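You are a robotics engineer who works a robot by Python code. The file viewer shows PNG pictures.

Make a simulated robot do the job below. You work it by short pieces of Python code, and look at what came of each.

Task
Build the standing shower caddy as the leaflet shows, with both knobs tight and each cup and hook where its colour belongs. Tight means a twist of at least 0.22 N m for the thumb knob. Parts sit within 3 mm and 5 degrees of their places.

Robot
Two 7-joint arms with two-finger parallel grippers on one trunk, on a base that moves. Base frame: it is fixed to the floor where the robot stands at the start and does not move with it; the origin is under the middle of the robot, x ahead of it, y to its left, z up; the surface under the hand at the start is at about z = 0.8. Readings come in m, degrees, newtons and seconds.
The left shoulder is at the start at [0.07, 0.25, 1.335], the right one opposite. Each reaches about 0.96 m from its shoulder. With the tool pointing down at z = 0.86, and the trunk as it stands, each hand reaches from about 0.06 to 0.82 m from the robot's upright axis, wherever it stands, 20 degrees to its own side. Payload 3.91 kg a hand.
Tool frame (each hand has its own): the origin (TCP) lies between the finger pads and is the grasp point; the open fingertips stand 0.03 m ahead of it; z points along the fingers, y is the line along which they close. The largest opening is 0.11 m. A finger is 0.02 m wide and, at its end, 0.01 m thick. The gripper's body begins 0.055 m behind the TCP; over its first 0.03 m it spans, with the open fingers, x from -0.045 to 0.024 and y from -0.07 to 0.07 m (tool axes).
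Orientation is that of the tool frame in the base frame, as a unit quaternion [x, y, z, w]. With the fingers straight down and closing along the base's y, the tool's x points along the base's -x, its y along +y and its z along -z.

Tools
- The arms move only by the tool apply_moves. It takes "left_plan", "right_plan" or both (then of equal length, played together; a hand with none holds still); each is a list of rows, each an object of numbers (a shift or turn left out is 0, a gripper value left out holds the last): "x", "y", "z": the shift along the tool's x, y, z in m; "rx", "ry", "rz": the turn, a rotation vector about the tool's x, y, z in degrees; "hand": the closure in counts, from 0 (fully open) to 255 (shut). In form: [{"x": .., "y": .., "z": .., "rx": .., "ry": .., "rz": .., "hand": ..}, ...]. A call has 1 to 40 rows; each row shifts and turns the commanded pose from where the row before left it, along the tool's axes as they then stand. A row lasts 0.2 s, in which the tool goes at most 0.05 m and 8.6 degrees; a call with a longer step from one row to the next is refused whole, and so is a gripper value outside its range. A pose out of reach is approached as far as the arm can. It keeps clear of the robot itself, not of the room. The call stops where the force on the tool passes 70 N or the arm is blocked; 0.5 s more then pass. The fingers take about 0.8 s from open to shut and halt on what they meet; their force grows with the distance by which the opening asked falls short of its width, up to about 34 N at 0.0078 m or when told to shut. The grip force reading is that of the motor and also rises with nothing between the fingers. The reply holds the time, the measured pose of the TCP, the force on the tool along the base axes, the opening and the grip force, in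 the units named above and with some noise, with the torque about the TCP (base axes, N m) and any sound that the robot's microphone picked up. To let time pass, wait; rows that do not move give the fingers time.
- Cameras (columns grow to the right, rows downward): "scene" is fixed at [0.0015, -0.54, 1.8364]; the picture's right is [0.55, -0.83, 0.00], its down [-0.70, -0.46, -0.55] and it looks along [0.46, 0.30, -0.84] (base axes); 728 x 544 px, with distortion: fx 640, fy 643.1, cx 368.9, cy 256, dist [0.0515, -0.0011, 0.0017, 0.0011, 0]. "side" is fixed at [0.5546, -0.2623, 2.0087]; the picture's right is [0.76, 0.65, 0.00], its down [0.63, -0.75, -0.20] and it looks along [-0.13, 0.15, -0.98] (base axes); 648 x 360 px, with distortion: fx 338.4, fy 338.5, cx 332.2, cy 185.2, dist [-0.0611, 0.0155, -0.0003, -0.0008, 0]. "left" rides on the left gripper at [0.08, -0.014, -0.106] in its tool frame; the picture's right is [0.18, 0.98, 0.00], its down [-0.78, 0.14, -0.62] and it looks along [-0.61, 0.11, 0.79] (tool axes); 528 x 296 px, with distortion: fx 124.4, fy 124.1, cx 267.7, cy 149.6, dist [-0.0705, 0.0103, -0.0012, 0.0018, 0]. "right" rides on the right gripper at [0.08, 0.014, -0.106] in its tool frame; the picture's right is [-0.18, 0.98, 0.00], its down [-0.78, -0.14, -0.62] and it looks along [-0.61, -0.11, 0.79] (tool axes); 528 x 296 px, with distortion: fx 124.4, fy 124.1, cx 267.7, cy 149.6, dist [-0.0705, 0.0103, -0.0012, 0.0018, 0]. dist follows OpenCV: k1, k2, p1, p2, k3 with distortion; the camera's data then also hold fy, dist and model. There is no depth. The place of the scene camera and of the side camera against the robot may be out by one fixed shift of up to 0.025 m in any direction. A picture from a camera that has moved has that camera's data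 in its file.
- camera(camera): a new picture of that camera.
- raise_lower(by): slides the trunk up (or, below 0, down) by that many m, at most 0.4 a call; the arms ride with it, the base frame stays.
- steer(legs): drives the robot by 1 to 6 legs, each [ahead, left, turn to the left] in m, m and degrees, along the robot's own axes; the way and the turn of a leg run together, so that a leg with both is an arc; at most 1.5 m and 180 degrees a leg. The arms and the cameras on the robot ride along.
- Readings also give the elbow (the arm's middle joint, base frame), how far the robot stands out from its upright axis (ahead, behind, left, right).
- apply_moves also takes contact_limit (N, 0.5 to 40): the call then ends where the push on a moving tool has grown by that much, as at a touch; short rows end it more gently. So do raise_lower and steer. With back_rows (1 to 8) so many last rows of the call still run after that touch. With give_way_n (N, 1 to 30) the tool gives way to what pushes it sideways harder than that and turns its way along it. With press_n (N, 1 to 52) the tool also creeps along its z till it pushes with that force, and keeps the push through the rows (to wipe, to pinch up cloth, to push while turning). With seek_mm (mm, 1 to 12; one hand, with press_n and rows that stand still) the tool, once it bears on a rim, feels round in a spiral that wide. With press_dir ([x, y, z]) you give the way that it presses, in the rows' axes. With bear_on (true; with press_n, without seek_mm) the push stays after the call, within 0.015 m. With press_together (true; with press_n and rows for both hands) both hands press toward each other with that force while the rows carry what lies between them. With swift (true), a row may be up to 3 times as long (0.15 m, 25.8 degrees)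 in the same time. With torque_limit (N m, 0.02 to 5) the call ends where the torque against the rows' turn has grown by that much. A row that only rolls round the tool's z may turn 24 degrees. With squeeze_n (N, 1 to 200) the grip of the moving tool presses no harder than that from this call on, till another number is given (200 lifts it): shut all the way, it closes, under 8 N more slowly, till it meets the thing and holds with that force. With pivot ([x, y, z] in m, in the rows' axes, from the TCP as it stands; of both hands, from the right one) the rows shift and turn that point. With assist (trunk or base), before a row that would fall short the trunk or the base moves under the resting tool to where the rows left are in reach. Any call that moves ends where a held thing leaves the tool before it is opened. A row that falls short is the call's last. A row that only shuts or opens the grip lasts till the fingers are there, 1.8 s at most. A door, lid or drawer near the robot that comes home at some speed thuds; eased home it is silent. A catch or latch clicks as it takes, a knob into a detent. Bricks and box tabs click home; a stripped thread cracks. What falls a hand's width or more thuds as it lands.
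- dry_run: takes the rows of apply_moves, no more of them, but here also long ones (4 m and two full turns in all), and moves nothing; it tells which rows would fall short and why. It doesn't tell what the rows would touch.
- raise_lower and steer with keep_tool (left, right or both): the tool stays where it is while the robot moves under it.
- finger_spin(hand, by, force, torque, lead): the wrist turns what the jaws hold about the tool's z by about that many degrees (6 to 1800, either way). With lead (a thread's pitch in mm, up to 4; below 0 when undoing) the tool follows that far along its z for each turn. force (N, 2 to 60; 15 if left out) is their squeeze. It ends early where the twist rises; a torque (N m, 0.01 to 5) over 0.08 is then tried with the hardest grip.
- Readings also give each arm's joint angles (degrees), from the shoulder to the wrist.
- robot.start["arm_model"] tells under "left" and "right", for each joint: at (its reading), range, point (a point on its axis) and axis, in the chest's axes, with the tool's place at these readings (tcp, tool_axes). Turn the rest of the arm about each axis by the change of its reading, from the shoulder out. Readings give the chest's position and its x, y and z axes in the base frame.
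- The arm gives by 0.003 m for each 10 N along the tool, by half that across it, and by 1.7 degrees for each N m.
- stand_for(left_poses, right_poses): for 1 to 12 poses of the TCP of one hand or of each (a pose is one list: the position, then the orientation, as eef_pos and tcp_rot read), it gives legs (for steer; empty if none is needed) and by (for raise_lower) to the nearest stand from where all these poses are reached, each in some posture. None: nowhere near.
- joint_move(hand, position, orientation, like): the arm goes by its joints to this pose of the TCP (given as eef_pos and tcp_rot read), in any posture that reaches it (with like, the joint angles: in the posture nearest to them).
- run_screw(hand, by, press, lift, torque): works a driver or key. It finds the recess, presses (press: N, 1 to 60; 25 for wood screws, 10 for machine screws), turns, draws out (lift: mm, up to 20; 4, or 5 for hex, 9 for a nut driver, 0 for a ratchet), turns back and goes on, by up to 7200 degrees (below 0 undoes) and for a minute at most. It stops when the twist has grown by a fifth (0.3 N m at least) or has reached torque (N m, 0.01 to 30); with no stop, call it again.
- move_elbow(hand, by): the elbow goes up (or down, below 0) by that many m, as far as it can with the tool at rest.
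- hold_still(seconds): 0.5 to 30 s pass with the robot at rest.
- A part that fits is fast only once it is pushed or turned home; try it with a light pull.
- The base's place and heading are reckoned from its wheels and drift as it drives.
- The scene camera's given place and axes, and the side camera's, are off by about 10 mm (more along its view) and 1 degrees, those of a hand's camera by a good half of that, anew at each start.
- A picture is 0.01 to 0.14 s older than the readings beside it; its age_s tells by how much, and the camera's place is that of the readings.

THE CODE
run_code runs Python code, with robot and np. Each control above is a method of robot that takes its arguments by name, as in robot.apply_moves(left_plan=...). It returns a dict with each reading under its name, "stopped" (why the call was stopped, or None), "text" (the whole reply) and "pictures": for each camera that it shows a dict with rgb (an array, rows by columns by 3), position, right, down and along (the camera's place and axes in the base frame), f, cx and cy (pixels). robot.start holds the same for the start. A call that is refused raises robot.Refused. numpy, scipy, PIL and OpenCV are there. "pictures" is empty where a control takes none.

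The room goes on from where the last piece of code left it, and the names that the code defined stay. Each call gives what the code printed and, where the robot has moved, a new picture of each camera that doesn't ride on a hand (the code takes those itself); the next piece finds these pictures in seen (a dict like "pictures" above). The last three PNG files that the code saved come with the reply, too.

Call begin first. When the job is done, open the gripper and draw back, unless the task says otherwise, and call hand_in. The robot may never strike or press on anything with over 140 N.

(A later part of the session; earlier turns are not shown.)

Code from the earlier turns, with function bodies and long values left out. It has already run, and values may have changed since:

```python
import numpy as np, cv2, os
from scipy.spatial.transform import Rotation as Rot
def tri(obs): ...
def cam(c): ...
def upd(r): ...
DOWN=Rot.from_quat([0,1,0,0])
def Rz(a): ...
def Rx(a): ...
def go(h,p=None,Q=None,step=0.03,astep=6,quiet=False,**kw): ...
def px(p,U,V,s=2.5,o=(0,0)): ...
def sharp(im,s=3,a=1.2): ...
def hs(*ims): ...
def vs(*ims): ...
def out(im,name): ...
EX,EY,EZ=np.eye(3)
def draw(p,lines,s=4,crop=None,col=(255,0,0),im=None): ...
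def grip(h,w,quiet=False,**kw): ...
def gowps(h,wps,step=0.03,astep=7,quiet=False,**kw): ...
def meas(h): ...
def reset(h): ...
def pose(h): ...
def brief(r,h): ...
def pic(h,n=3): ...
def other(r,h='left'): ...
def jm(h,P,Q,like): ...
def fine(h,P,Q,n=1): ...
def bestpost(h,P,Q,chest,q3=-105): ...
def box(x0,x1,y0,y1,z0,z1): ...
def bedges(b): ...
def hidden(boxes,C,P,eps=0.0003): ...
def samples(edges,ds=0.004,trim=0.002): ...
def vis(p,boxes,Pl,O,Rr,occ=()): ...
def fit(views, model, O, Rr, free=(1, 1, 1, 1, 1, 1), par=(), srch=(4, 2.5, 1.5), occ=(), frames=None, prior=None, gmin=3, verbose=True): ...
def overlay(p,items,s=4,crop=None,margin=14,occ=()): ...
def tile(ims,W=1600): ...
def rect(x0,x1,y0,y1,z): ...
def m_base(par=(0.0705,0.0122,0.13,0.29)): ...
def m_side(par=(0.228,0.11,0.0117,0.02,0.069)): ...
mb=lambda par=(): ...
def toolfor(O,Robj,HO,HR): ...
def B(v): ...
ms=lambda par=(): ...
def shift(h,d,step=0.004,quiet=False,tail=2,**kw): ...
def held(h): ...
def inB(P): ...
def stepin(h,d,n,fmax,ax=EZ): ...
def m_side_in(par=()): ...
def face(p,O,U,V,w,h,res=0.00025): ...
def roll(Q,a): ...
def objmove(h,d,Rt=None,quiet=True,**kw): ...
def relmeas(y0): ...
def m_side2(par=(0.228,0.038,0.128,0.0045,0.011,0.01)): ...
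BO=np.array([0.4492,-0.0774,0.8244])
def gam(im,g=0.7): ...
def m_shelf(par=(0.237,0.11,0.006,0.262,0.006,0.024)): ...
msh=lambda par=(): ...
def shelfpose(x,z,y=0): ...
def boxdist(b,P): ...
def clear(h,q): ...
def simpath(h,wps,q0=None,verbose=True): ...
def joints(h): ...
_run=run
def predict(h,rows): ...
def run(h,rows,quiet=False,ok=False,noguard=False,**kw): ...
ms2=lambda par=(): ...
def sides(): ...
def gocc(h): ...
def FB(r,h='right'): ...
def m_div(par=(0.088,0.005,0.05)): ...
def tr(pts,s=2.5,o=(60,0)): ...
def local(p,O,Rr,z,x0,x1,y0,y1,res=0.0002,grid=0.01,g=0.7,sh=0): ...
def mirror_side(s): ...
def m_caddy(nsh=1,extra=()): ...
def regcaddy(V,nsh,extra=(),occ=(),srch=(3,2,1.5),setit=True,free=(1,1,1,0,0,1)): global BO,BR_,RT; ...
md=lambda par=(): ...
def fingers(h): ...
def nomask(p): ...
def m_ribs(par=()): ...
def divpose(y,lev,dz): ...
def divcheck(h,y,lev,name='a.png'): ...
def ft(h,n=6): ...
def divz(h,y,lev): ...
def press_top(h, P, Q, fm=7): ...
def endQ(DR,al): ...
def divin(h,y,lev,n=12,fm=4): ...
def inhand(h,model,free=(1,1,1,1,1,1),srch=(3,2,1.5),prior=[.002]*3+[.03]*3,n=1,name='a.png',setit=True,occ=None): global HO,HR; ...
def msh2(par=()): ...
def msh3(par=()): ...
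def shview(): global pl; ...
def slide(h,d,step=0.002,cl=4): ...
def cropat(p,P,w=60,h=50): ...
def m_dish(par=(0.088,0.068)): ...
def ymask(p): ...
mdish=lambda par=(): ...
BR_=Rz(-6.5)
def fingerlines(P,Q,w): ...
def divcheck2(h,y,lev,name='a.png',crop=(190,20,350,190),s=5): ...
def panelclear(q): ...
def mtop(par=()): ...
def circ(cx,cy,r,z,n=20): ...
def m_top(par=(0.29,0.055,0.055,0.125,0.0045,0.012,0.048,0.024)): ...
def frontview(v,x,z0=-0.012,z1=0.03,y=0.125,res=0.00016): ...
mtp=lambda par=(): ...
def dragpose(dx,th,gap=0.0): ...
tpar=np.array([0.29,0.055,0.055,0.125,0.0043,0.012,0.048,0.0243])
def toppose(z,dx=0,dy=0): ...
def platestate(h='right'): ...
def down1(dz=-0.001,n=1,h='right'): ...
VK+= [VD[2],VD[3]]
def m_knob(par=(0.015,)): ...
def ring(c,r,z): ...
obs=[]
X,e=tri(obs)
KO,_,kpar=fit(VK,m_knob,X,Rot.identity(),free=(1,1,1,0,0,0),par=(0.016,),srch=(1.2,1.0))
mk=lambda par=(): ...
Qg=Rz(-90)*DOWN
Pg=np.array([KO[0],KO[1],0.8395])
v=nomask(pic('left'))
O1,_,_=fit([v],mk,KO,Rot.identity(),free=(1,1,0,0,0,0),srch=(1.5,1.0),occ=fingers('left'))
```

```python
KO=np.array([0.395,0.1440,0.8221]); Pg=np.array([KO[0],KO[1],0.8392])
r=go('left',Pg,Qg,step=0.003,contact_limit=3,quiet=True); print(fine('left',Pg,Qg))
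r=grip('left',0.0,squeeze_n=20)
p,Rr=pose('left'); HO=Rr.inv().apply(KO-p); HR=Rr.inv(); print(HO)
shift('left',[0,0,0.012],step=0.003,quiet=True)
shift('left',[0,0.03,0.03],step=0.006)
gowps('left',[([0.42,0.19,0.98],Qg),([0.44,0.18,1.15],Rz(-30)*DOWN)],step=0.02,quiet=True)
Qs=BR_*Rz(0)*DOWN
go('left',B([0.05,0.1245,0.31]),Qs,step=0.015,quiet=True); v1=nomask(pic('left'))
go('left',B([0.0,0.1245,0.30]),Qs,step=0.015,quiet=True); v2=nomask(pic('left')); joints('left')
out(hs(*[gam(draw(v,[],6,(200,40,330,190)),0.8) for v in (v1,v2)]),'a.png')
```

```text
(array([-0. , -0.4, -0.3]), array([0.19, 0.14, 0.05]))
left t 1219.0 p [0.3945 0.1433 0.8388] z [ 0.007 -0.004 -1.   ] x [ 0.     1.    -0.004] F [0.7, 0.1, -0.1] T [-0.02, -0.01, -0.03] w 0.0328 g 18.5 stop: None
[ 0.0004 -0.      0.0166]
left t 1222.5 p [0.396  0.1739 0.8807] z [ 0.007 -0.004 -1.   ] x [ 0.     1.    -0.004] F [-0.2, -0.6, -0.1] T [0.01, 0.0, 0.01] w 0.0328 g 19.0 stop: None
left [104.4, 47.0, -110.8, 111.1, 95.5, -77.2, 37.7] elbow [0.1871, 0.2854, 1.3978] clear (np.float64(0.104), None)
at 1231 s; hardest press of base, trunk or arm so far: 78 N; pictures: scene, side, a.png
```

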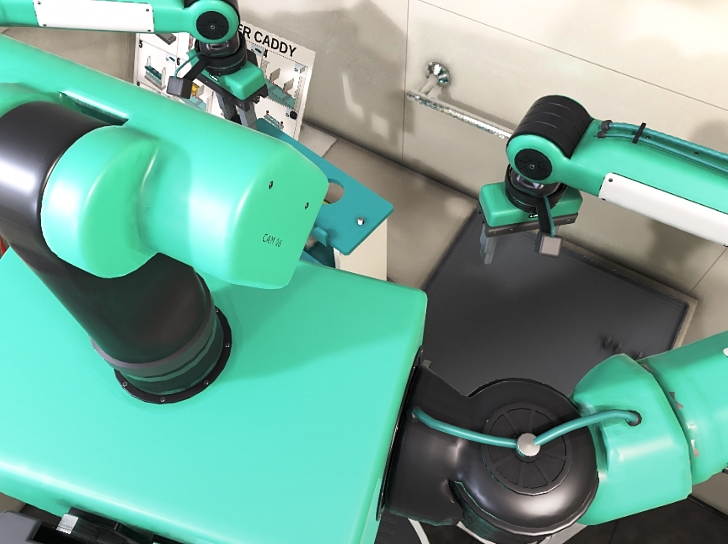

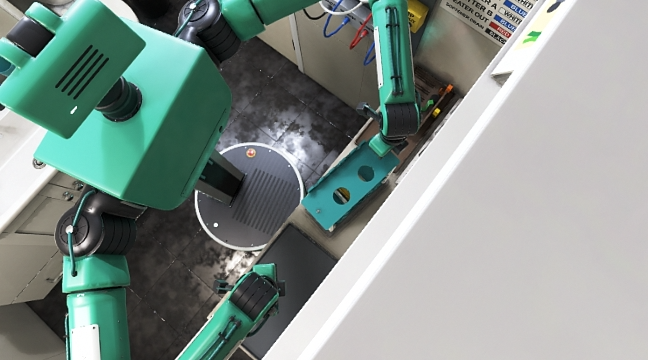

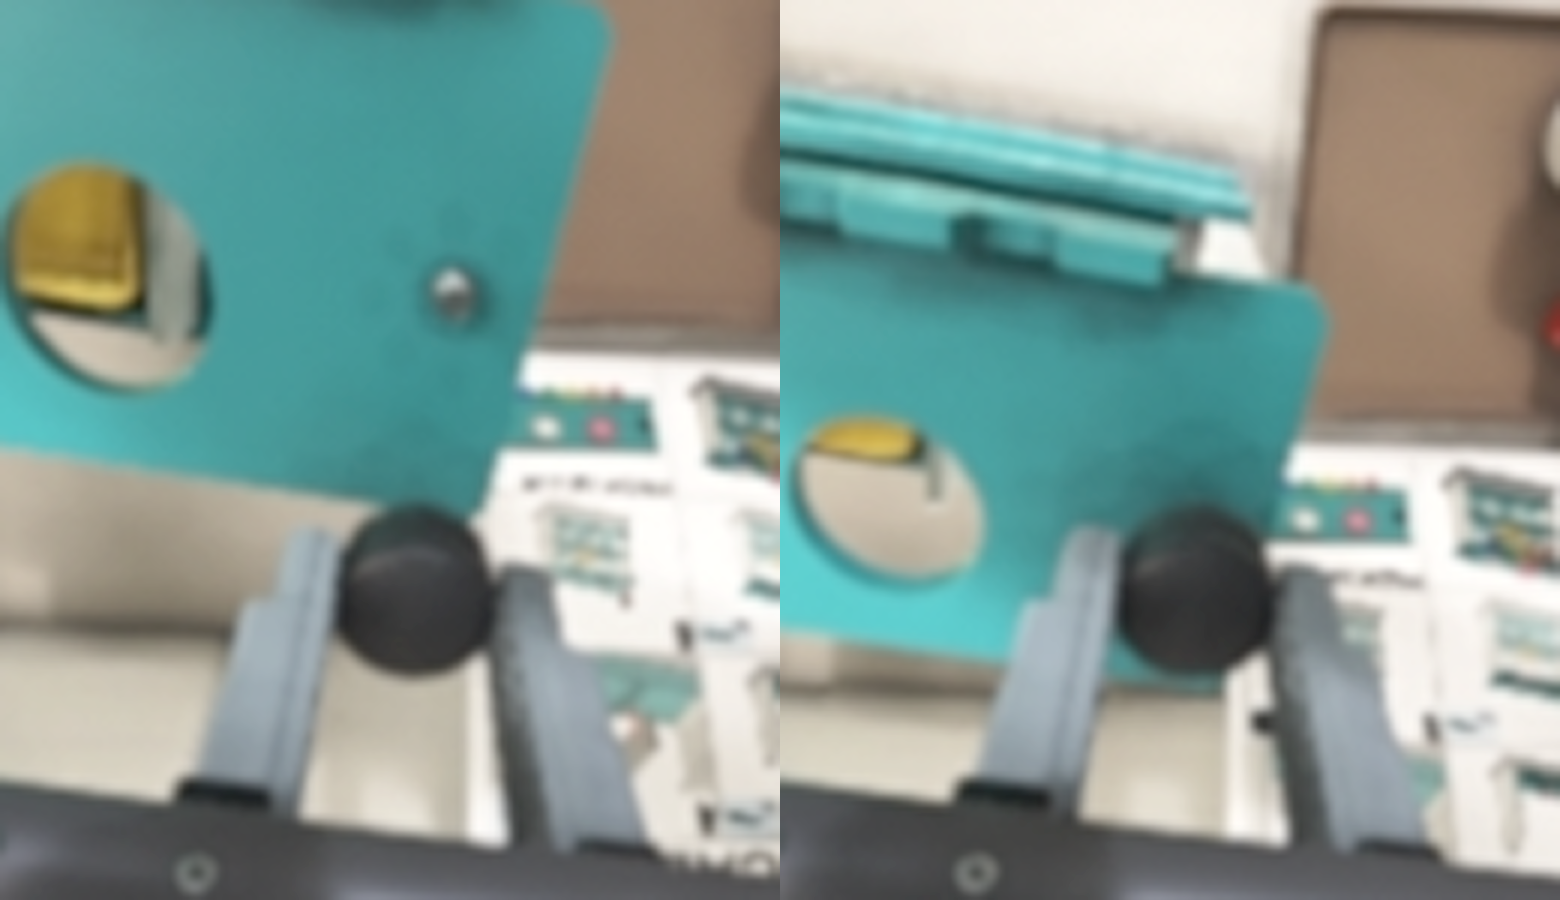

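```python
def m_top2(par=()):
    L,xf,xb,hy,hr,cx,cy,cr=tpar; bx,E=m_top(tpar)
    return bx,[e for e in E if not (abs(abs(e[0][1])-hy)<0.006 and abs(e[0][0])<0.006)]
def kocc(v): return [([box(-.018,.018,-.018,.018,0.012,0.034),box(-.011,.011,-.037,.037,-.06,.031)],v['tp'],v['tR'])]
PO,PR,_=fit([v1,v2],m_top2,B([0,0,0.24]),BR_,free=(1,1,1,0,0,1),srch=(2,1.5),prior=[.003]*3+[.01]*3,occ=kocc(v1)+kocc(v2))
print(np.round(inB(PO)*1000,1),(BR_.inv()*PR).as_euler('xyz',degrees=True),np.round(inB(PO+PR.apply([0,0.1245,0]))*1000,1))
ims=[local(v1,B([0,0.1245,0]),BR_,z,-0.015,0.015,-0.015,0.025,res=0.00008,grid=0.005,g=1.0,sh=8) for z in(0.24,0.25)]
ims2=[local(v,v['tp'],v['tR']*DOWN.inv(),z,-0.025,0.025,-0.025,0.025,res=0.0001,grid=0.005,g=0.6) for v in(v1,) for z in(-0.0166,-0.0325)]
out(tile(ims+ims2,1100),'a.png')
```

```text
fit n 241 rms 0.22 O [ 0.4509 -0.077   1.0647] dO [ 0.7 -0.8  0.4] dR [0.  0.  0.4] par [] sd [0.1 0.1 0.1 0.  0.  0.8]
[  0.8  -0.7 240.4] [0.     0.     0.4025] [ -0.  123.8 240.4]
at 1231 s; hardest press of base, trunk or arm so far: 78 N; pictures: a.png
```

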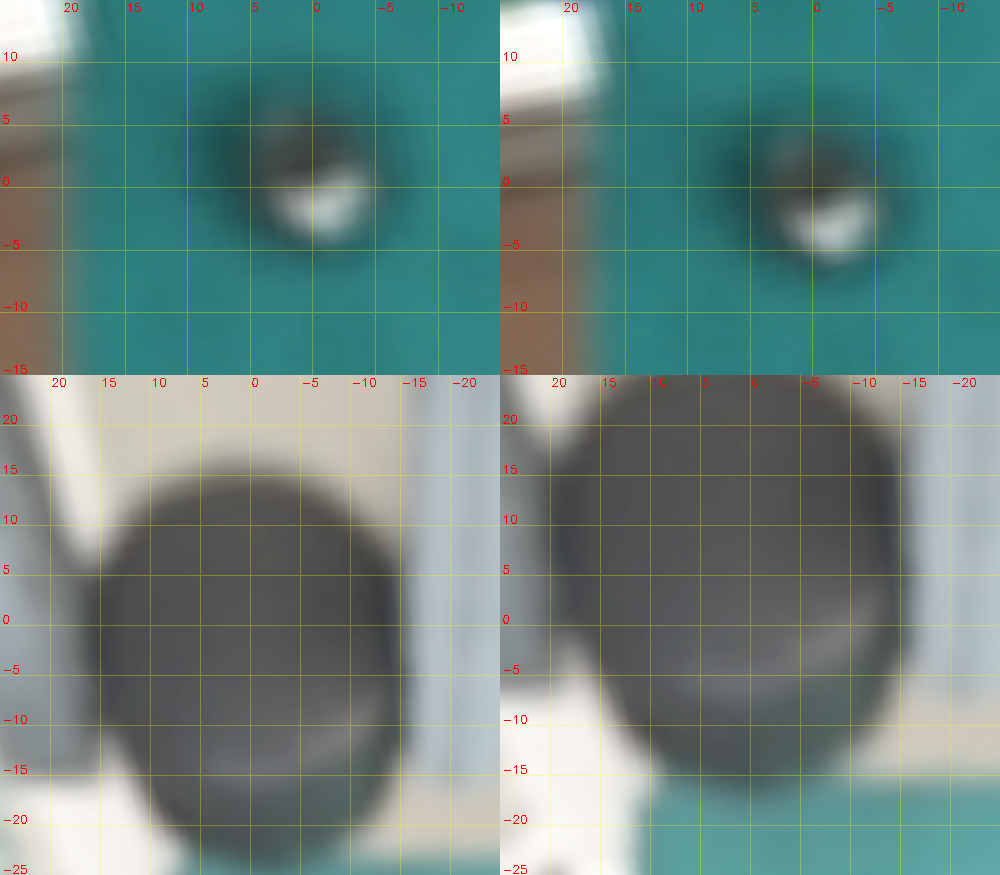

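```python
SL=B([0.0,0.1237,0]); HO=np.array([0.0002,0,0.0325])   # knob underside centre
def kstate(h='left',S=None):
    pm,Rm=meas(h); return np.round(BR_.inv().apply(pm+Rm.apply(HO)-(SL if S is None else S))*1000,1)
P=SL+[0,0,0.256+0.0325]-Qs.apply([0.0002,0,0])
go('left',P,Qs,step=0.003,quiet=True,contact_limit=3); print(fine('left',P,Qs))
F0,T0=ft('left',3)
def kdown(dz=-0.001,h='left',S=None):
    r=shift(h,[0,0,dz],quiet=True,tail=4); F=BR_.inv().apply(r[h+'_wrist_force'])-F0; T=BR_.inv().apply(r[h+'_ft_torque'])-T0
    ex=[l for l in r['text'].split('\n') if any(k in l.lower() for k in('click','sound','snap','thud','heard','crack'))]
    print(kstate(h,S),'F',np.round(F,1),'T',np.round(T,2),ex); return F,T
for i in range(16):
    F,T=kdown()
    if F[2]>3: break
```

```text
(array([ 0.1,  0.3, -0.1]), array([-0.27, -0.13, -0.05]))
[ -0.7  -0.2 254.1] F [-0.1 -0.7 -0. ] T [-0.02 -0.01  0.01] []
[  0.3   1.  252.8] F [-0.1  0.3 -0. ] T [ 0.03 -0.02 -0.03] []
[  0.2   0.4 251.5] F [-0.1 -0.3 -0.4] T [-0.   -0.03  0.02] []
[  0.2   0.4 251.5] F [ 0.2  0.3 -0.5] T [0.   0.02 0.03] []
[ -0.1   0.6 249.9] F [-0.4 -0.2  0.8] T [ 0.    0.01 -0.01] []
[ -0.2   0.6 249.9] F [-0.2  0.2 -0. ] T [ 0.02 -0.02  0.02] []
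[  0.6   1.2 248.5] F [-0.6 -0.1 -0.1] T [0.02 0.   0.01] []
[ -0.3  -0.5 247.2] F [ 2.1 -0.2  0.9] T [-0.05 -0.07  0.04] []
[  0.9   1.  247.1] F [ 1.7 -0.4 -0.4] T [-0.01 -0.05  0.02] []
[ -0.3   0.2 245.5] F [ 1.6  0.4 -1.1] T [ 0.04 -0.06 -0.  ] []
[  0.4   0.1 244.8] F [1.4 0.2 3. ] T [ 0.1  -0.07  0.01] []
[  0.6   0.3 244.7] F [1.9 1.2 5. ] T [ 0.01 -0.02 -0.01] []
at 1248 s; hardest press of base, trunk or arm so far: 78 N; pictures: scene, side
```

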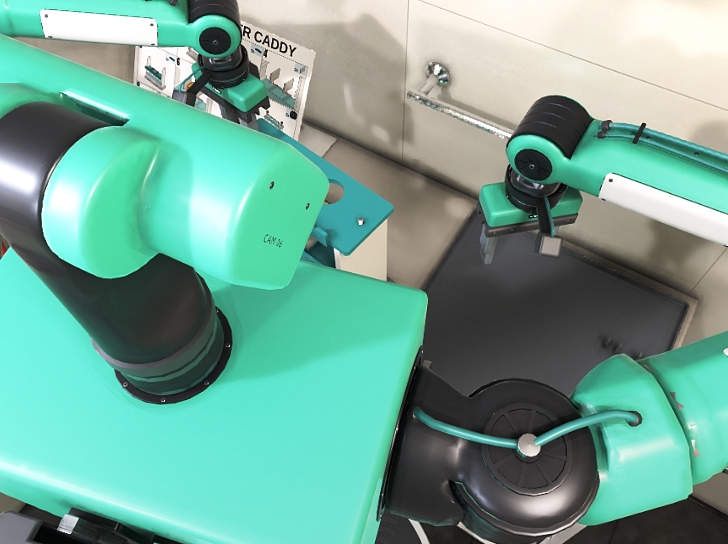

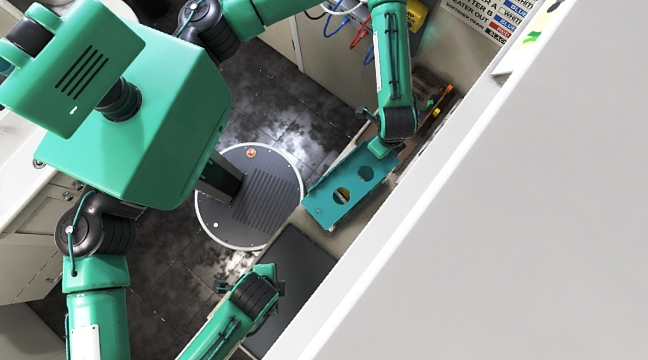

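```python
shift('left',BR_.apply([0.0004,0.0001,0]),quiet=True,tail=3)
def roll(h,deg,n,dz=0,S=None,**kw):
    r=_run(h,[{'rz':deg/n,'z':dz/n} for i in range(n)]+[{}]*4,True,False,**kw)
    F=BR_.inv().apply(r[h+'_wrist_force'])-F0; T=BR_.inv().apply(r[h+'_ft_torque'])-T0
    ex=[l for l in r['text'].split('\n') if any(k in l.lower() for k in('click','sound','snap','thud','heard','crack'))]
    print(kstate(h,S),'F',np.round(F,1),'T',np.round(T,2),'q7',r[h+'_joint angles'][6],'w',r[h+'_width'],r['stopped'],ex); return r
for i in range(4):
    r=roll('left',45,6,torque_limit=0.2)
    if r['stopped']: break
```

```text
[ -0.8   0.2 245.1] F [-1.7 -0.6  5.2] T [-0.06 -0.02  0.01] q7 -7.1 w 0.0328 None []
[ -1.8   0.4 245.3] F [-3.1 -0.6  5.3] T [-0.01 -0.04  0.02] q7 -52.0 w 0.0328 None []
[ -0.3   1.  245. ] F [-3.4 -0.3  5.5] T [-0.08  0.13  0.01] q7 -96.8 w 0.0328 None []
[ -0.5   1.6 244.7] F [-2.4  0.2  3.3] T [0.09 0.05 0.04] q7 -142.0 w 0.0328 None []
at 1257 s; hardest press of base, trunk or arm so far: 78 N; pictures: scene, side
```

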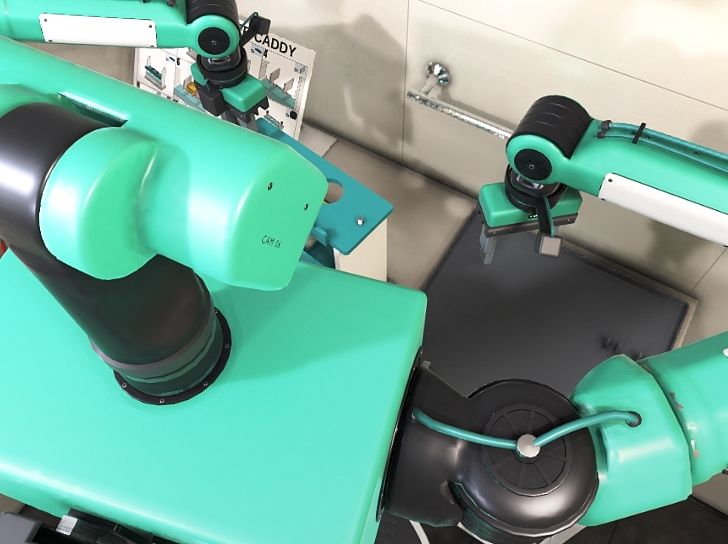

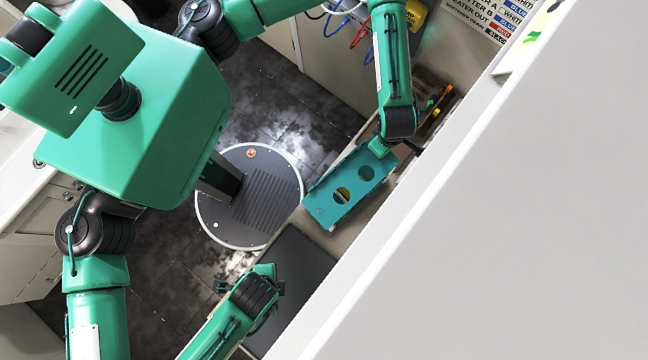

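```python
shift('left',BR_.apply([-0.0004,0,0.0012]),quiet=True,tail=3)
grip('left',0.042,quiet=True)
r=_run('left',[{'rz':-20}]*14+[{}]*2,True,False); print(kstate(),r['left_joint angles'])
r=grip('left',0.0,squeeze_n=20)
F,T=kdown(-0.0015)
for i in range(4):
    r=roll('left',70,7,torque_limit=0.2)
    if r['stopped']: break
```

```text
[ -0.5   0.9 244.5] [104.2, 46.5, -113.9, 111.1, 94.2, -73.8, 138.0]
left t 1262.9 p [0.464  0.0483 1.1004] z [ 0.001 -0.001 -1.   ] x [ 0.064 -0.998  0.001] F [0.0, -0.5, -0.2] T [-0.02, -0.02, 0.01] w 0.0323 g 19.6 stop: None
[  0.    0.5 245.2] F [1.4 0.5 2.3] T [ 0.08 -0.   -0.02] []
[ -0.1   0.1 244.2] F [-0.1  0.3  3. ] T [-0.   -0.04  0.04] q7 67.6 w 0.0323 None []
[ -0.7   0.6 243.6] F [0.3 0.5 3.1] T [-0.01 -0.01  0.03] q7 -2.1 w 0.0323 None []
[ -0.1   0.7 243.5] F [ 1.  -0.8  0.9] T [ 0.   -0.01 -0.01] q7 -71.7 w 0.0323 None []
[  0.    0.  243.5] F [-2.   0.4 -0.2] T [ 0.01 -0.04 -0.  ] q7 -141.7 w 0.0323 None []
at 1273 s; hardest press of base, trunk or arm so far: 78 N; pictures: scene, side
```

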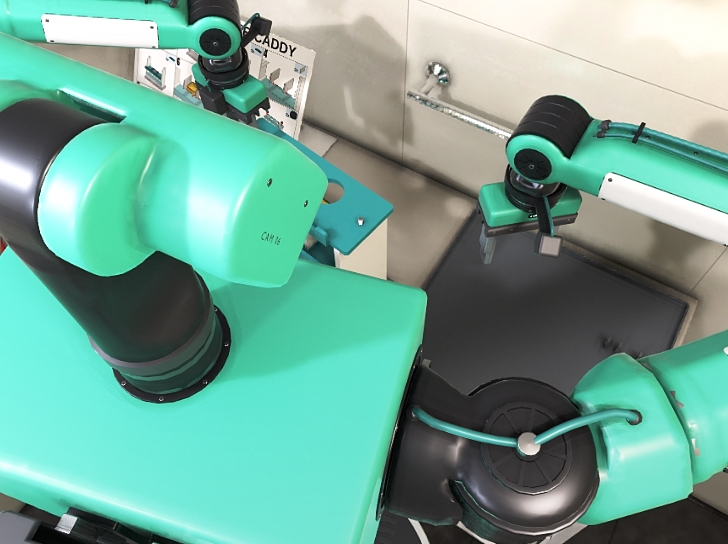

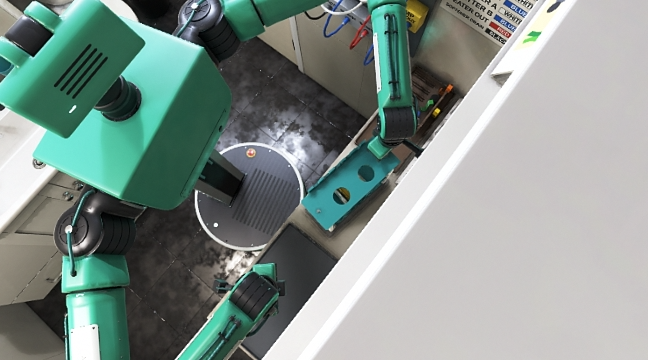

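```python
F,T=kdown(+0.0012); F,T=kdown(-0.0012)
def stroke(h,back=280,S=None,lead=0.0016,tl=0.10,sq=20):
    grip(h,0.042,quiet=True)
    n=int(np.ceil(back/20)); r=_run(h,[{'rz':-back/n}]*n+[{}]*2,True,False)
    run(h,[{'hand':255}],quiet=True,squeeze_n=sq)
    m=int(np.ceil(back/70))
    for i in range(m):
        r=roll(h,back/m,7,dz=lead*back/m/360,S=S,torque_limit=tl)
        if r['stopped']: return r
    return r
for k in range(4):
    r=stroke('left')
    if r['stopped']: break
```

```text
[ -0.5   0.5 243.2] F [ 0.1 -0.2  0.3] T [ 0.02 -0.06 -0.03] []
[ -0.3   0.4 243.3] F [-2.4 -0.   0.3] T [-0.01 -0.01 -0.04] []
[  0.5   0.1 242.2] F [-1.9 -0.2 -2.3] T [ 0.05 -0.08 -0.  ] q7 67.9 w 0.0335 None []
[  0.9   1.3 242.2] F [-0.8  0.2 -3.3] T [0.04 0.   0.03] q7 -2.0 w 0.0335 None []
[ -0.1   0.7 242.6] F [-1.4 -1.1 -2.6] T [-0.02  0.14 -0.02] q7 -71.6 w 0.0335 None []
[ -0.7   0.6 242.5] F [-0.6  0.4 -1.9] T [-0.03  0.02 -0.02] q7 -141.7 w 0.0335 None []
[ -0.2   0.8 242.5] F [1.3 0.1 0.7] T [-0.03 -0.   -0.04] q7 68.2 w 0.0329 None []
[ -0.    0.6 242.7] F [ 0.2 -0.5  0.1] T [-0.05 -0.06 -0.03] q7 -2.1 w 0.0329 None []
[  0.    1.3 242.4] F [-2.2 -0.4 -0.2] T [ 0.04 -0.03 -0.04] q7 -71.9 w 0.0329 None []
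[ -0.    0.8 242.7] F [-3.  -0.5  0.6] T [ 0.02  0.01 -0.03] q7 -141.8 w 0.0329 None []
[ -0.7   1.1 243. ] F [-1.9 -0.9 -0. ] T [ 0.    0.01 -0.03] q7 68.2 w 0.0324 None []
[ -0.8   0.8 242.7] F [ 0.3 -0.9  0.1] T [-0.03 -0.05 -0.04] q7 -1.7 w 0.0319 None []
[ -0.9   0.6 242.4] F [-2.5 -0.4 -0. ] T [-0.04  0.17 -0.02] q7 -71.5 w 0.0319 None []
[ -0.2   1.3 242.2] F [-2.8 -0.1  0.1] T [ 0.04  0.   -0.06] q7 -141.7 w 0.0319 None []
[  0.2   0.4 243.1] F [-1.8 -0.2  0.3] T [0.03 0.01 0.01] q7 68.0 w 0.0329 None []
left t 1330.3 p [0.4641 0.0474 1.1004] z [ 0.002 -0.005 -1.   ] x [-0.732  0.681 -0.005] F [0.4, -0.1, -0.6] T [-0.02, -0.02, -0.16] w 0.0329 g 19.8 stop: stopped in row 8 (left hand): the torque grew by the amount asked; the commanded pose is now the measured one
[ -0.2   0.4 243.1] F [ 0.  -0.1 -0.3] T [-0.01 -0.03 -0.16] q7 1.4 w 0.0329 stopped in row 8 (left hand): the torque grew by the amount asked; the commanded pose is now the measured one []
at 1330 s; hardest press of base, trunk or arm so far: 78 N; pictures: scene, side
```

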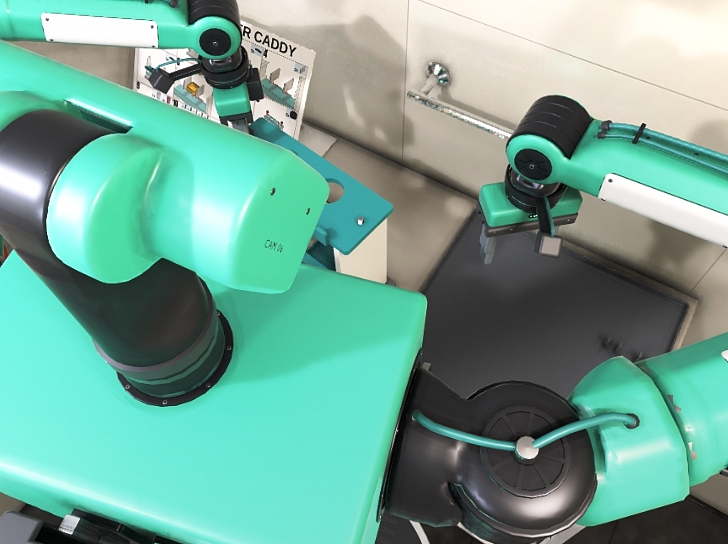

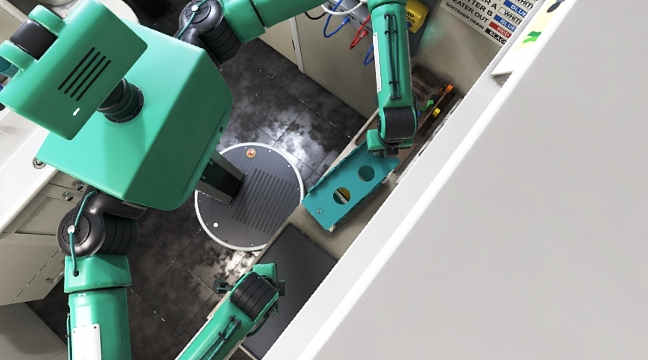

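```python
def tz(h,n=2):
    T=[];F=[]
    for i in range(n):
        r=upd(robot.hold_still(seconds=0.5)); T.append(r[h+'_ft_torque'][2]); F.append(r[h+'_wrist_force'])
    return round(float(np.mean(T))-T0[2],3),np.round(np.mean(F,0),1)
def yawof(h):
    x=meas(h)[1].apply(EX); return round(np.degrees(np.arctan2(x[1],x[0])),2)
print(tz('left'),yawof('left'))
for i in range(6):
    r=_run('left',[{'rz':0.4},{},{}],True,False); t=tz('left'); print(t,yawof('left'),r['left_joint angles'][6])
    if t[0]>0.2: break
```

```text
(np.float64(-0.128), array([ 0.4, -0.4, -0. ])) 137.11
(np.float64(0.067), array([ 0.8,  0. , -0.6])) 136.78 1.4
(np.float64(0.107), array([-1.3,  0.8,  0.2])) 136.31 0.9
(np.float64(0.062), array([-1.6,  0.4, -0.1])) 136.03 0.5
(np.float64(0.097), array([-1.3,  0.7,  0. ])) 135.63 0.2
(np.float64(0.087), array([-1.2,  1.3, -0.7])) 135.3 -0.2
(np.float64(0.087), array([-1.4,  0.6, -0. ])) 135.04 -0.6
at 1342 s; hardest press of base, trunk or arm so far: 78 N; pictures: scene, side
```

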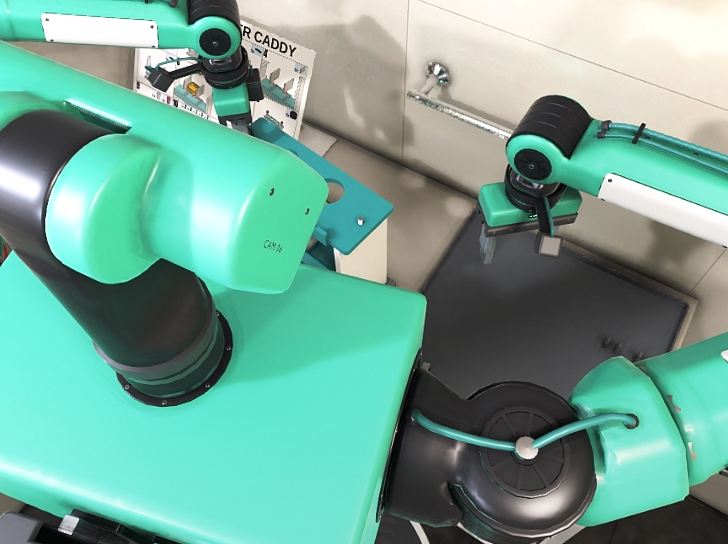

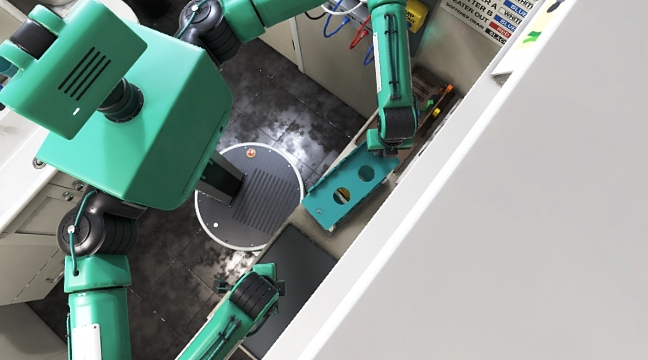

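```python
def sref():
    im=cam('scene')['rgb'][170:270,300:410].astype(np.float32).mean(2); return im
def sshift(ref):
    im=sref(); win=cv2.createHanningWindow(ref.shape[::-1],cv2.CV_32F); (dx,dy),_=cv2.phaseCorrelate(ref.copy(),im,win); return round(dx,2),round(dy,2)
ref=sref()
run('left',[{'hand':255},{},{}],quiet=True,squeeze_n=200)
for i in range(12):
    r=_run('left',[{'rz':1.0}]*4+[{}],True,False); t=tz('left'); 
    ex=[l for l in r['text'].split('\n') if any(k in l.lower() for k in('click','sound','snap','thud','heard','crack'))]
    print(t,yawof('left'),sshift(ref),r['left_width'],ex)
    if t[0]>0.24: break
```

```text
(np.float64(0.137), array([-0.8,  0.2,  0.2])) 130.96 (0.01, -0.02) 0.0329 []
(np.float64(0.092), array([ 0.8, -1.5, -0.2])) 126.86 (-0.04, 0.23) 0.0329 []
(np.float64(0.072), array([-1.1, -0.8, -3.8])) 122.82 (-0.01, -0.01) 0.0329 []
(np.float64(0.157), array([-0.9,  0.4,  0. ])) 119.07 (0.06, 0.18) 0.0329 []
(np.float64(0.212), array([-1.6, -0.6,  0. ])) 115.19 (0.03, 0.13) 0.0329 []
(np.float64(0.207), array([-0.2, -1.6, -0.4])) 111.18 (0.1, 0.13) 0.0329 []
(np.float64(0.182), array([ 0.4, -1.1, -0.6])) 107.32 (0.13, 0.11) 0.0328 []
(np.float64(0.142), array([ 1.5,  1.3, -0.3])) 103.16 (0.03, 0.31) 0.0325 []
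(np.float64(0.217), array([-0.6,  0. , -0.6])) 99.29 (0.15, 0.21) 0.0321 []
(np.float64(0.202), array([-2. ,  0.4,  0. ])) 95.47 (0.07, 0.21) 0.0321 []
(np.float64(0.222), array([-0.9,  0.6,  0.1])) 91.22 (0.09, 0.21) 0.032 []
(np.float64(0.282), array([ 2.5, -0.4,  0.2])) 87.17 (-0.03, 0.29) 0.032 []
at 1369 s; hardest press of base, trunk or arm so far: 78 N; pictures: scene, side
```

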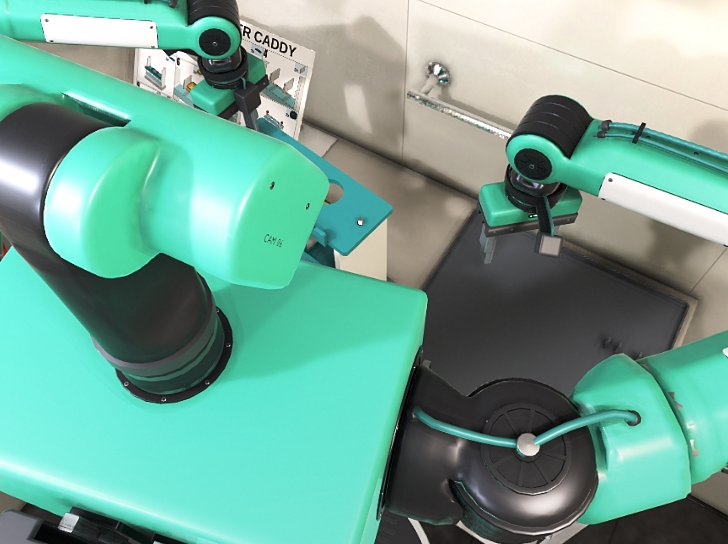

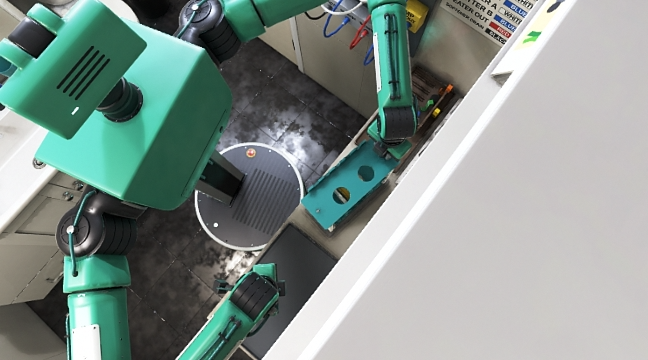

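```python
hist=[]
for i in range(10):
    r=_run('left',[{'rz':1.0}]*3+[{}],True,False); t=tz('left',4); hist.append(t[0])
    ex=[l for l in r['text'].split('\n') if any(k in l.lower() for k in('click','sound','snap','thud','heard','crack'))]
    print(t,yawof('left'),sshift(ref),r['left_width'],ex)
    if t[0]>0.335 or (len(hist)>1 and np.mean(hist[-2:])>0.315): break
```

```text
(np.float64(0.21), array([1.7, 0.3, 0.2])) 83.99 (0.03, 0.3) 0.032 []
(np.float64(0.24), array([-1.1,  0.4, -0.2])) 81.09 (0.02, 0.35) 0.032 []
(np.float64(0.277), array([-0.4,  1.2,  0.2])) 77.97 (0.04, 0.3) 0.032 []
(np.float64(0.242), array([ 1.8, -0.4,  0.2])) 75.06 (-0.05, 0.32) 0.032 []
(np.float64(0.294), array([-0.2,  0.2, -0.2])) 72.19 (-0.07, 0.3) 0.032 []
(np.float64(0.294), array([-1.1,  0.5, -0.4])) 69.1 (-0.07, 0.3) 0.032 []
(np.float64(0.274), array([ 1.3, -1. ,  0.4])) 66.13 (-0.32, 0.38) 0.032 []
(np.float64(0.314), array([-1.2,  0.2, -0. ])) 63.21 (-0.13, 0.36) 0.032 []
(np.float64(0.33), array([ 2.2, -0.4,  0.4])) 60.28 (-0.27, 0.37) 0.032 []
at 1396 s; hardest press of base, trunk or arm so far: 78 N; pictures: scene, side
```

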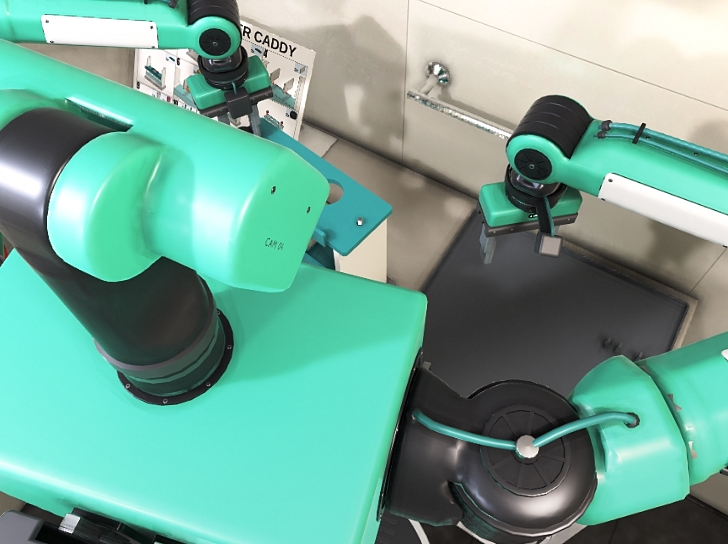

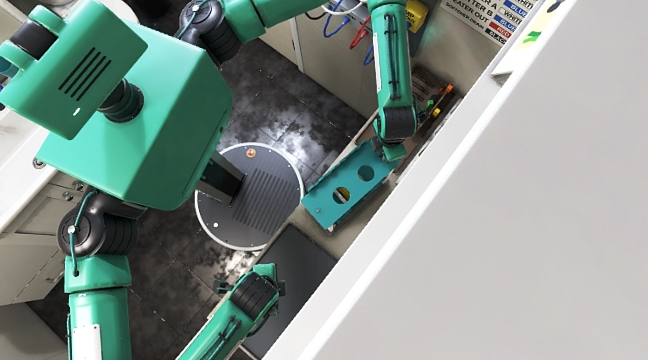

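```python
grip('left',0.044,quiet=True); print('zero',tz('left',4))
shift('left',[0,0,0.03],step=0.005,quiet=True)
go('left',B([0,0.1237,0.305]),BR_*DOWN,step=0.01,astep=8,quiet=True); joints('left')
v=pic('left')
zk=press_top('left',B([0,0.1237,0.257]),BR_*DOWN,fm=4)
shift('left',[0,0,0.005],quiet=True); shift('left',BR_.apply([0.035,-0.01,0]),step=0.01,quiet=True)
zp=press_top('left',B([0.035,0.1137,0.240]),BR_*DOWN,fm=4)
print('knob top',zk-BO[2],'plate',zp-BO[2],'diff',zk-zp)
go('left',B([0.03,0.13,0.33]),BR_*DOWN,step=0.015,quiet=True); grip('left',0.06,quiet=True)
out(gam(draw(v,[],6,(170,40,370,190)),0.8),'a.png')
```

```text
zero (np.float64(-0.003), array([ 0.3, -0.1, -0.4]))
left [105.0, 47.2, -110.3, 111.4, 96.0, -77.4, 37.9] elbow [0.1852, 0.2835, 1.3959] clear (np.float64(0.109), None)
left t 1409.7 p [0.4639 0.0461 1.1144] z [ 0.002 -0.002 -1.   ] x [-0.993  0.118 -0.002] F [0.9, -0.1, 0.1] T [0.0, 0.0, -0.02] w 0.0003 g 0.0 stop: stopped in row 6 (left hand): the force on the tool changed by as much as was asked; the commanded pose now lies on the row's line, as far along as the tool got
left t 1417.0 p [0.4978 0.0337 1.0938] z [-0.006  0.004 -1.   ] x [-0.994  0.11   0.006] F [-0.4, -0.2, -0.4] T [-0.01, -0.02, 0.03] w 0.0003 g 0.1 stop: stopped in row 9 (left hand): the force on the tool changed by as much as was asked; the commanded pose now lies on the row's line, as far along as the tool got
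knob top 0.2595205277720518 plate 0.23941998917444485 diff 0.020100538597606965
at 1421 s; hardest press of base, trunk or arm so far: 78 N; pictures: scene, side, a.png
```

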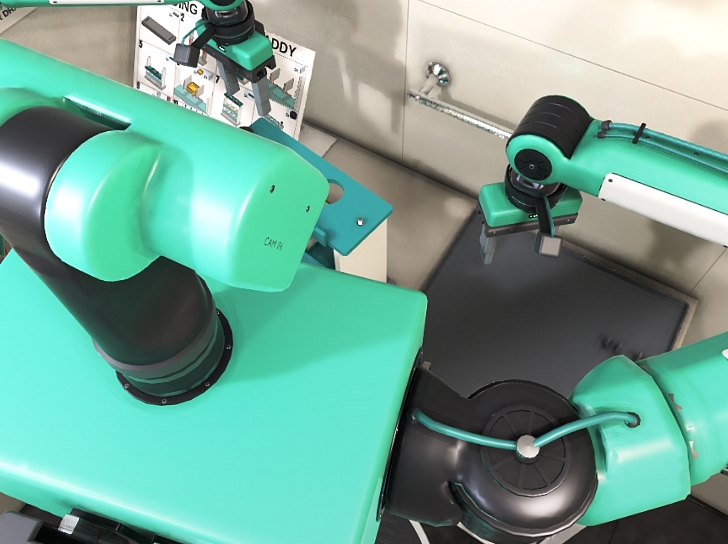

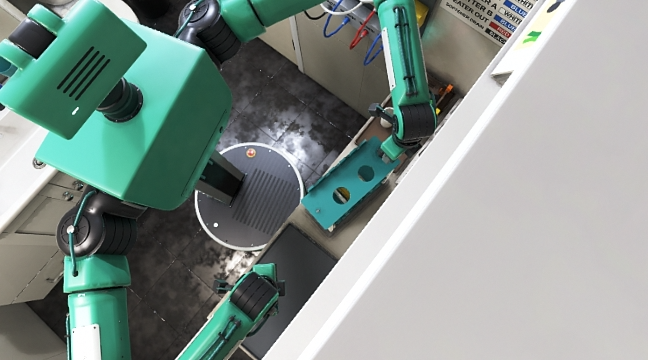

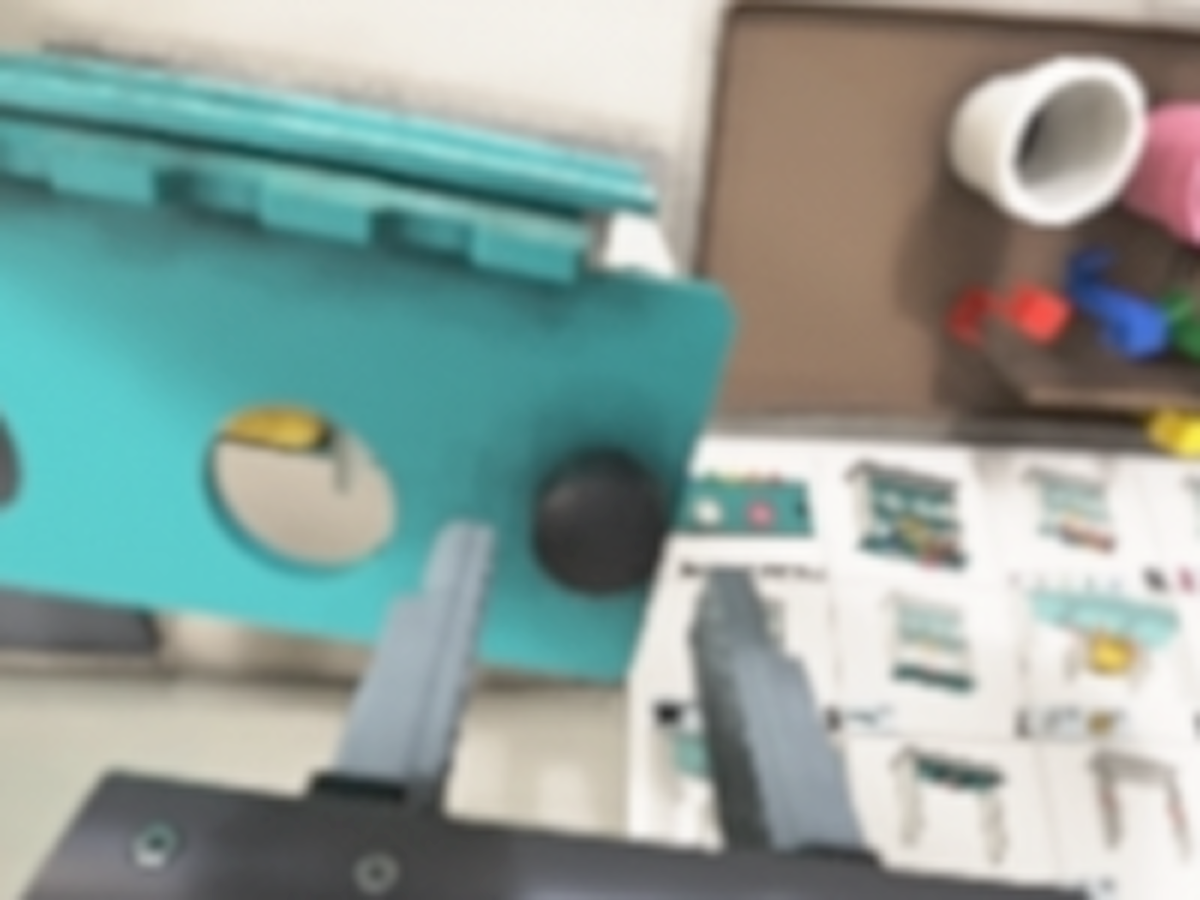

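```python
grip('left',0.09,quiet=True)
Wv=[([0.49,0.36,0.965],Rx(10)*Rz(0)*DOWN),([0.45,0.40,0.95],Rx(15)*Rz(90)*DOWN),([0.45,0.34,0.96],Rx(5)*Rz(-90)*DOWN)]
q=None
for w in [([0.46,0.25,1.1],DOWN)]+Wv[:2]+Wv[:1]+Wv[2:]:
    q=simpath('left',[w],q0=q); print(panelclear(q))
```

```text
[ 102.   60. -113.   93.   95.  -77.   14.] elbow [0.1  0.32 1.37] wrist [0.46 0.25 1.29] m 34 e 0.0 clear 0.121 None
(np.float64(0.027), np.float64(0.097))
[  89.   52. -117.   71.   88.  -63.    4.] elbow [0.16 0.3  1.32] wrist [0.49 0.33 1.15] m 30 e 0.0 clear 0.17 None
(np.float64(0.041), np.float64(0.099))
[  87.   57. -118.   73.   81.  -61.   95.] elbow [0.13 0.31 1.31] wrist [0.45 0.35 1.13] m 29 e 0.0 clear 0.21 None
(np.float64(0.023), np.float64(0.068))
[  89.   52. -118.   71.   88.  -63.    4.] elbow [0.16 0.3  1.32] wrist [0.49 0.33 1.15] m 29 e 0.0 clear 0.208 None
(np.float64(0.042), np.float64(0.099))
[  90.   58. -118.   79.   90.  -63.  -85.] elbow [0.12 0.31 1.32] wrist [0.45 0.32 1.15] m 29 e 0.0 clear 0.204 None
(np.float64(0.03), np.float64(0.1))
at 1421 s; hardest press of base, trunk or arm so far: 78 N; pictures: scene, side
```

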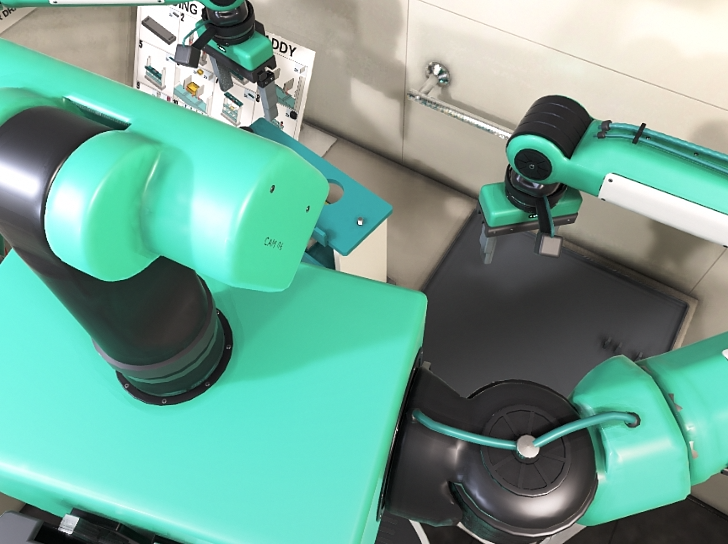

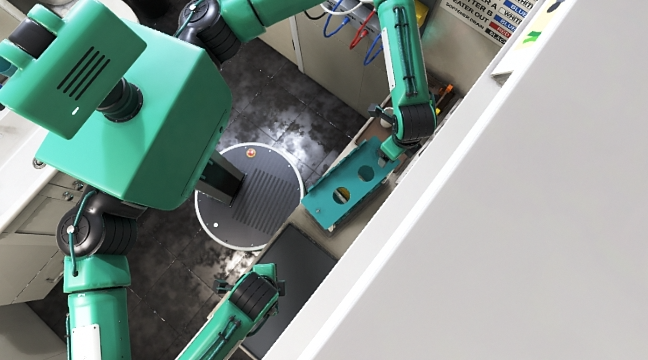

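```python
go('left',[0.46,0.25,1.1],DOWN,step=0.025,quiet=True)
VH=[]
for P,Q in [Wv[1],Wv[0],Wv[2]]:
    go('left',P,Q,step=0.015,quiet=True); VH.append(nomask(pic('left')))
joints('left')
K2=np.array([0.455,0.415,0.822])
out(tile([gam(draw(v,[],7,cropat(v,K2+[0,0,0.01],55,55)),0.6) for v in VH]),'a.png')
I=Rot.identity(); Z=np.zeros(3)
out(vs(*[hs(*[local(v,Z,I,z,0.41,0.52,0.33,0.49,res=0.0003,grid=0.01,g=0.55) for v in VH]) for z in(0.8065,0.822,0.87)]),'b.png')
```

```text
left [91.5, 59.1, -119.0, 80.8, 90.2, -63.0, -85.1] elbow [0.1114, 0.3207, 1.317] clear (np.float64(0.204), None)
at 1437 s; hardest press of base, trunk or arm so far: 78 N; pictures: scene, side, a.png, b.png
```

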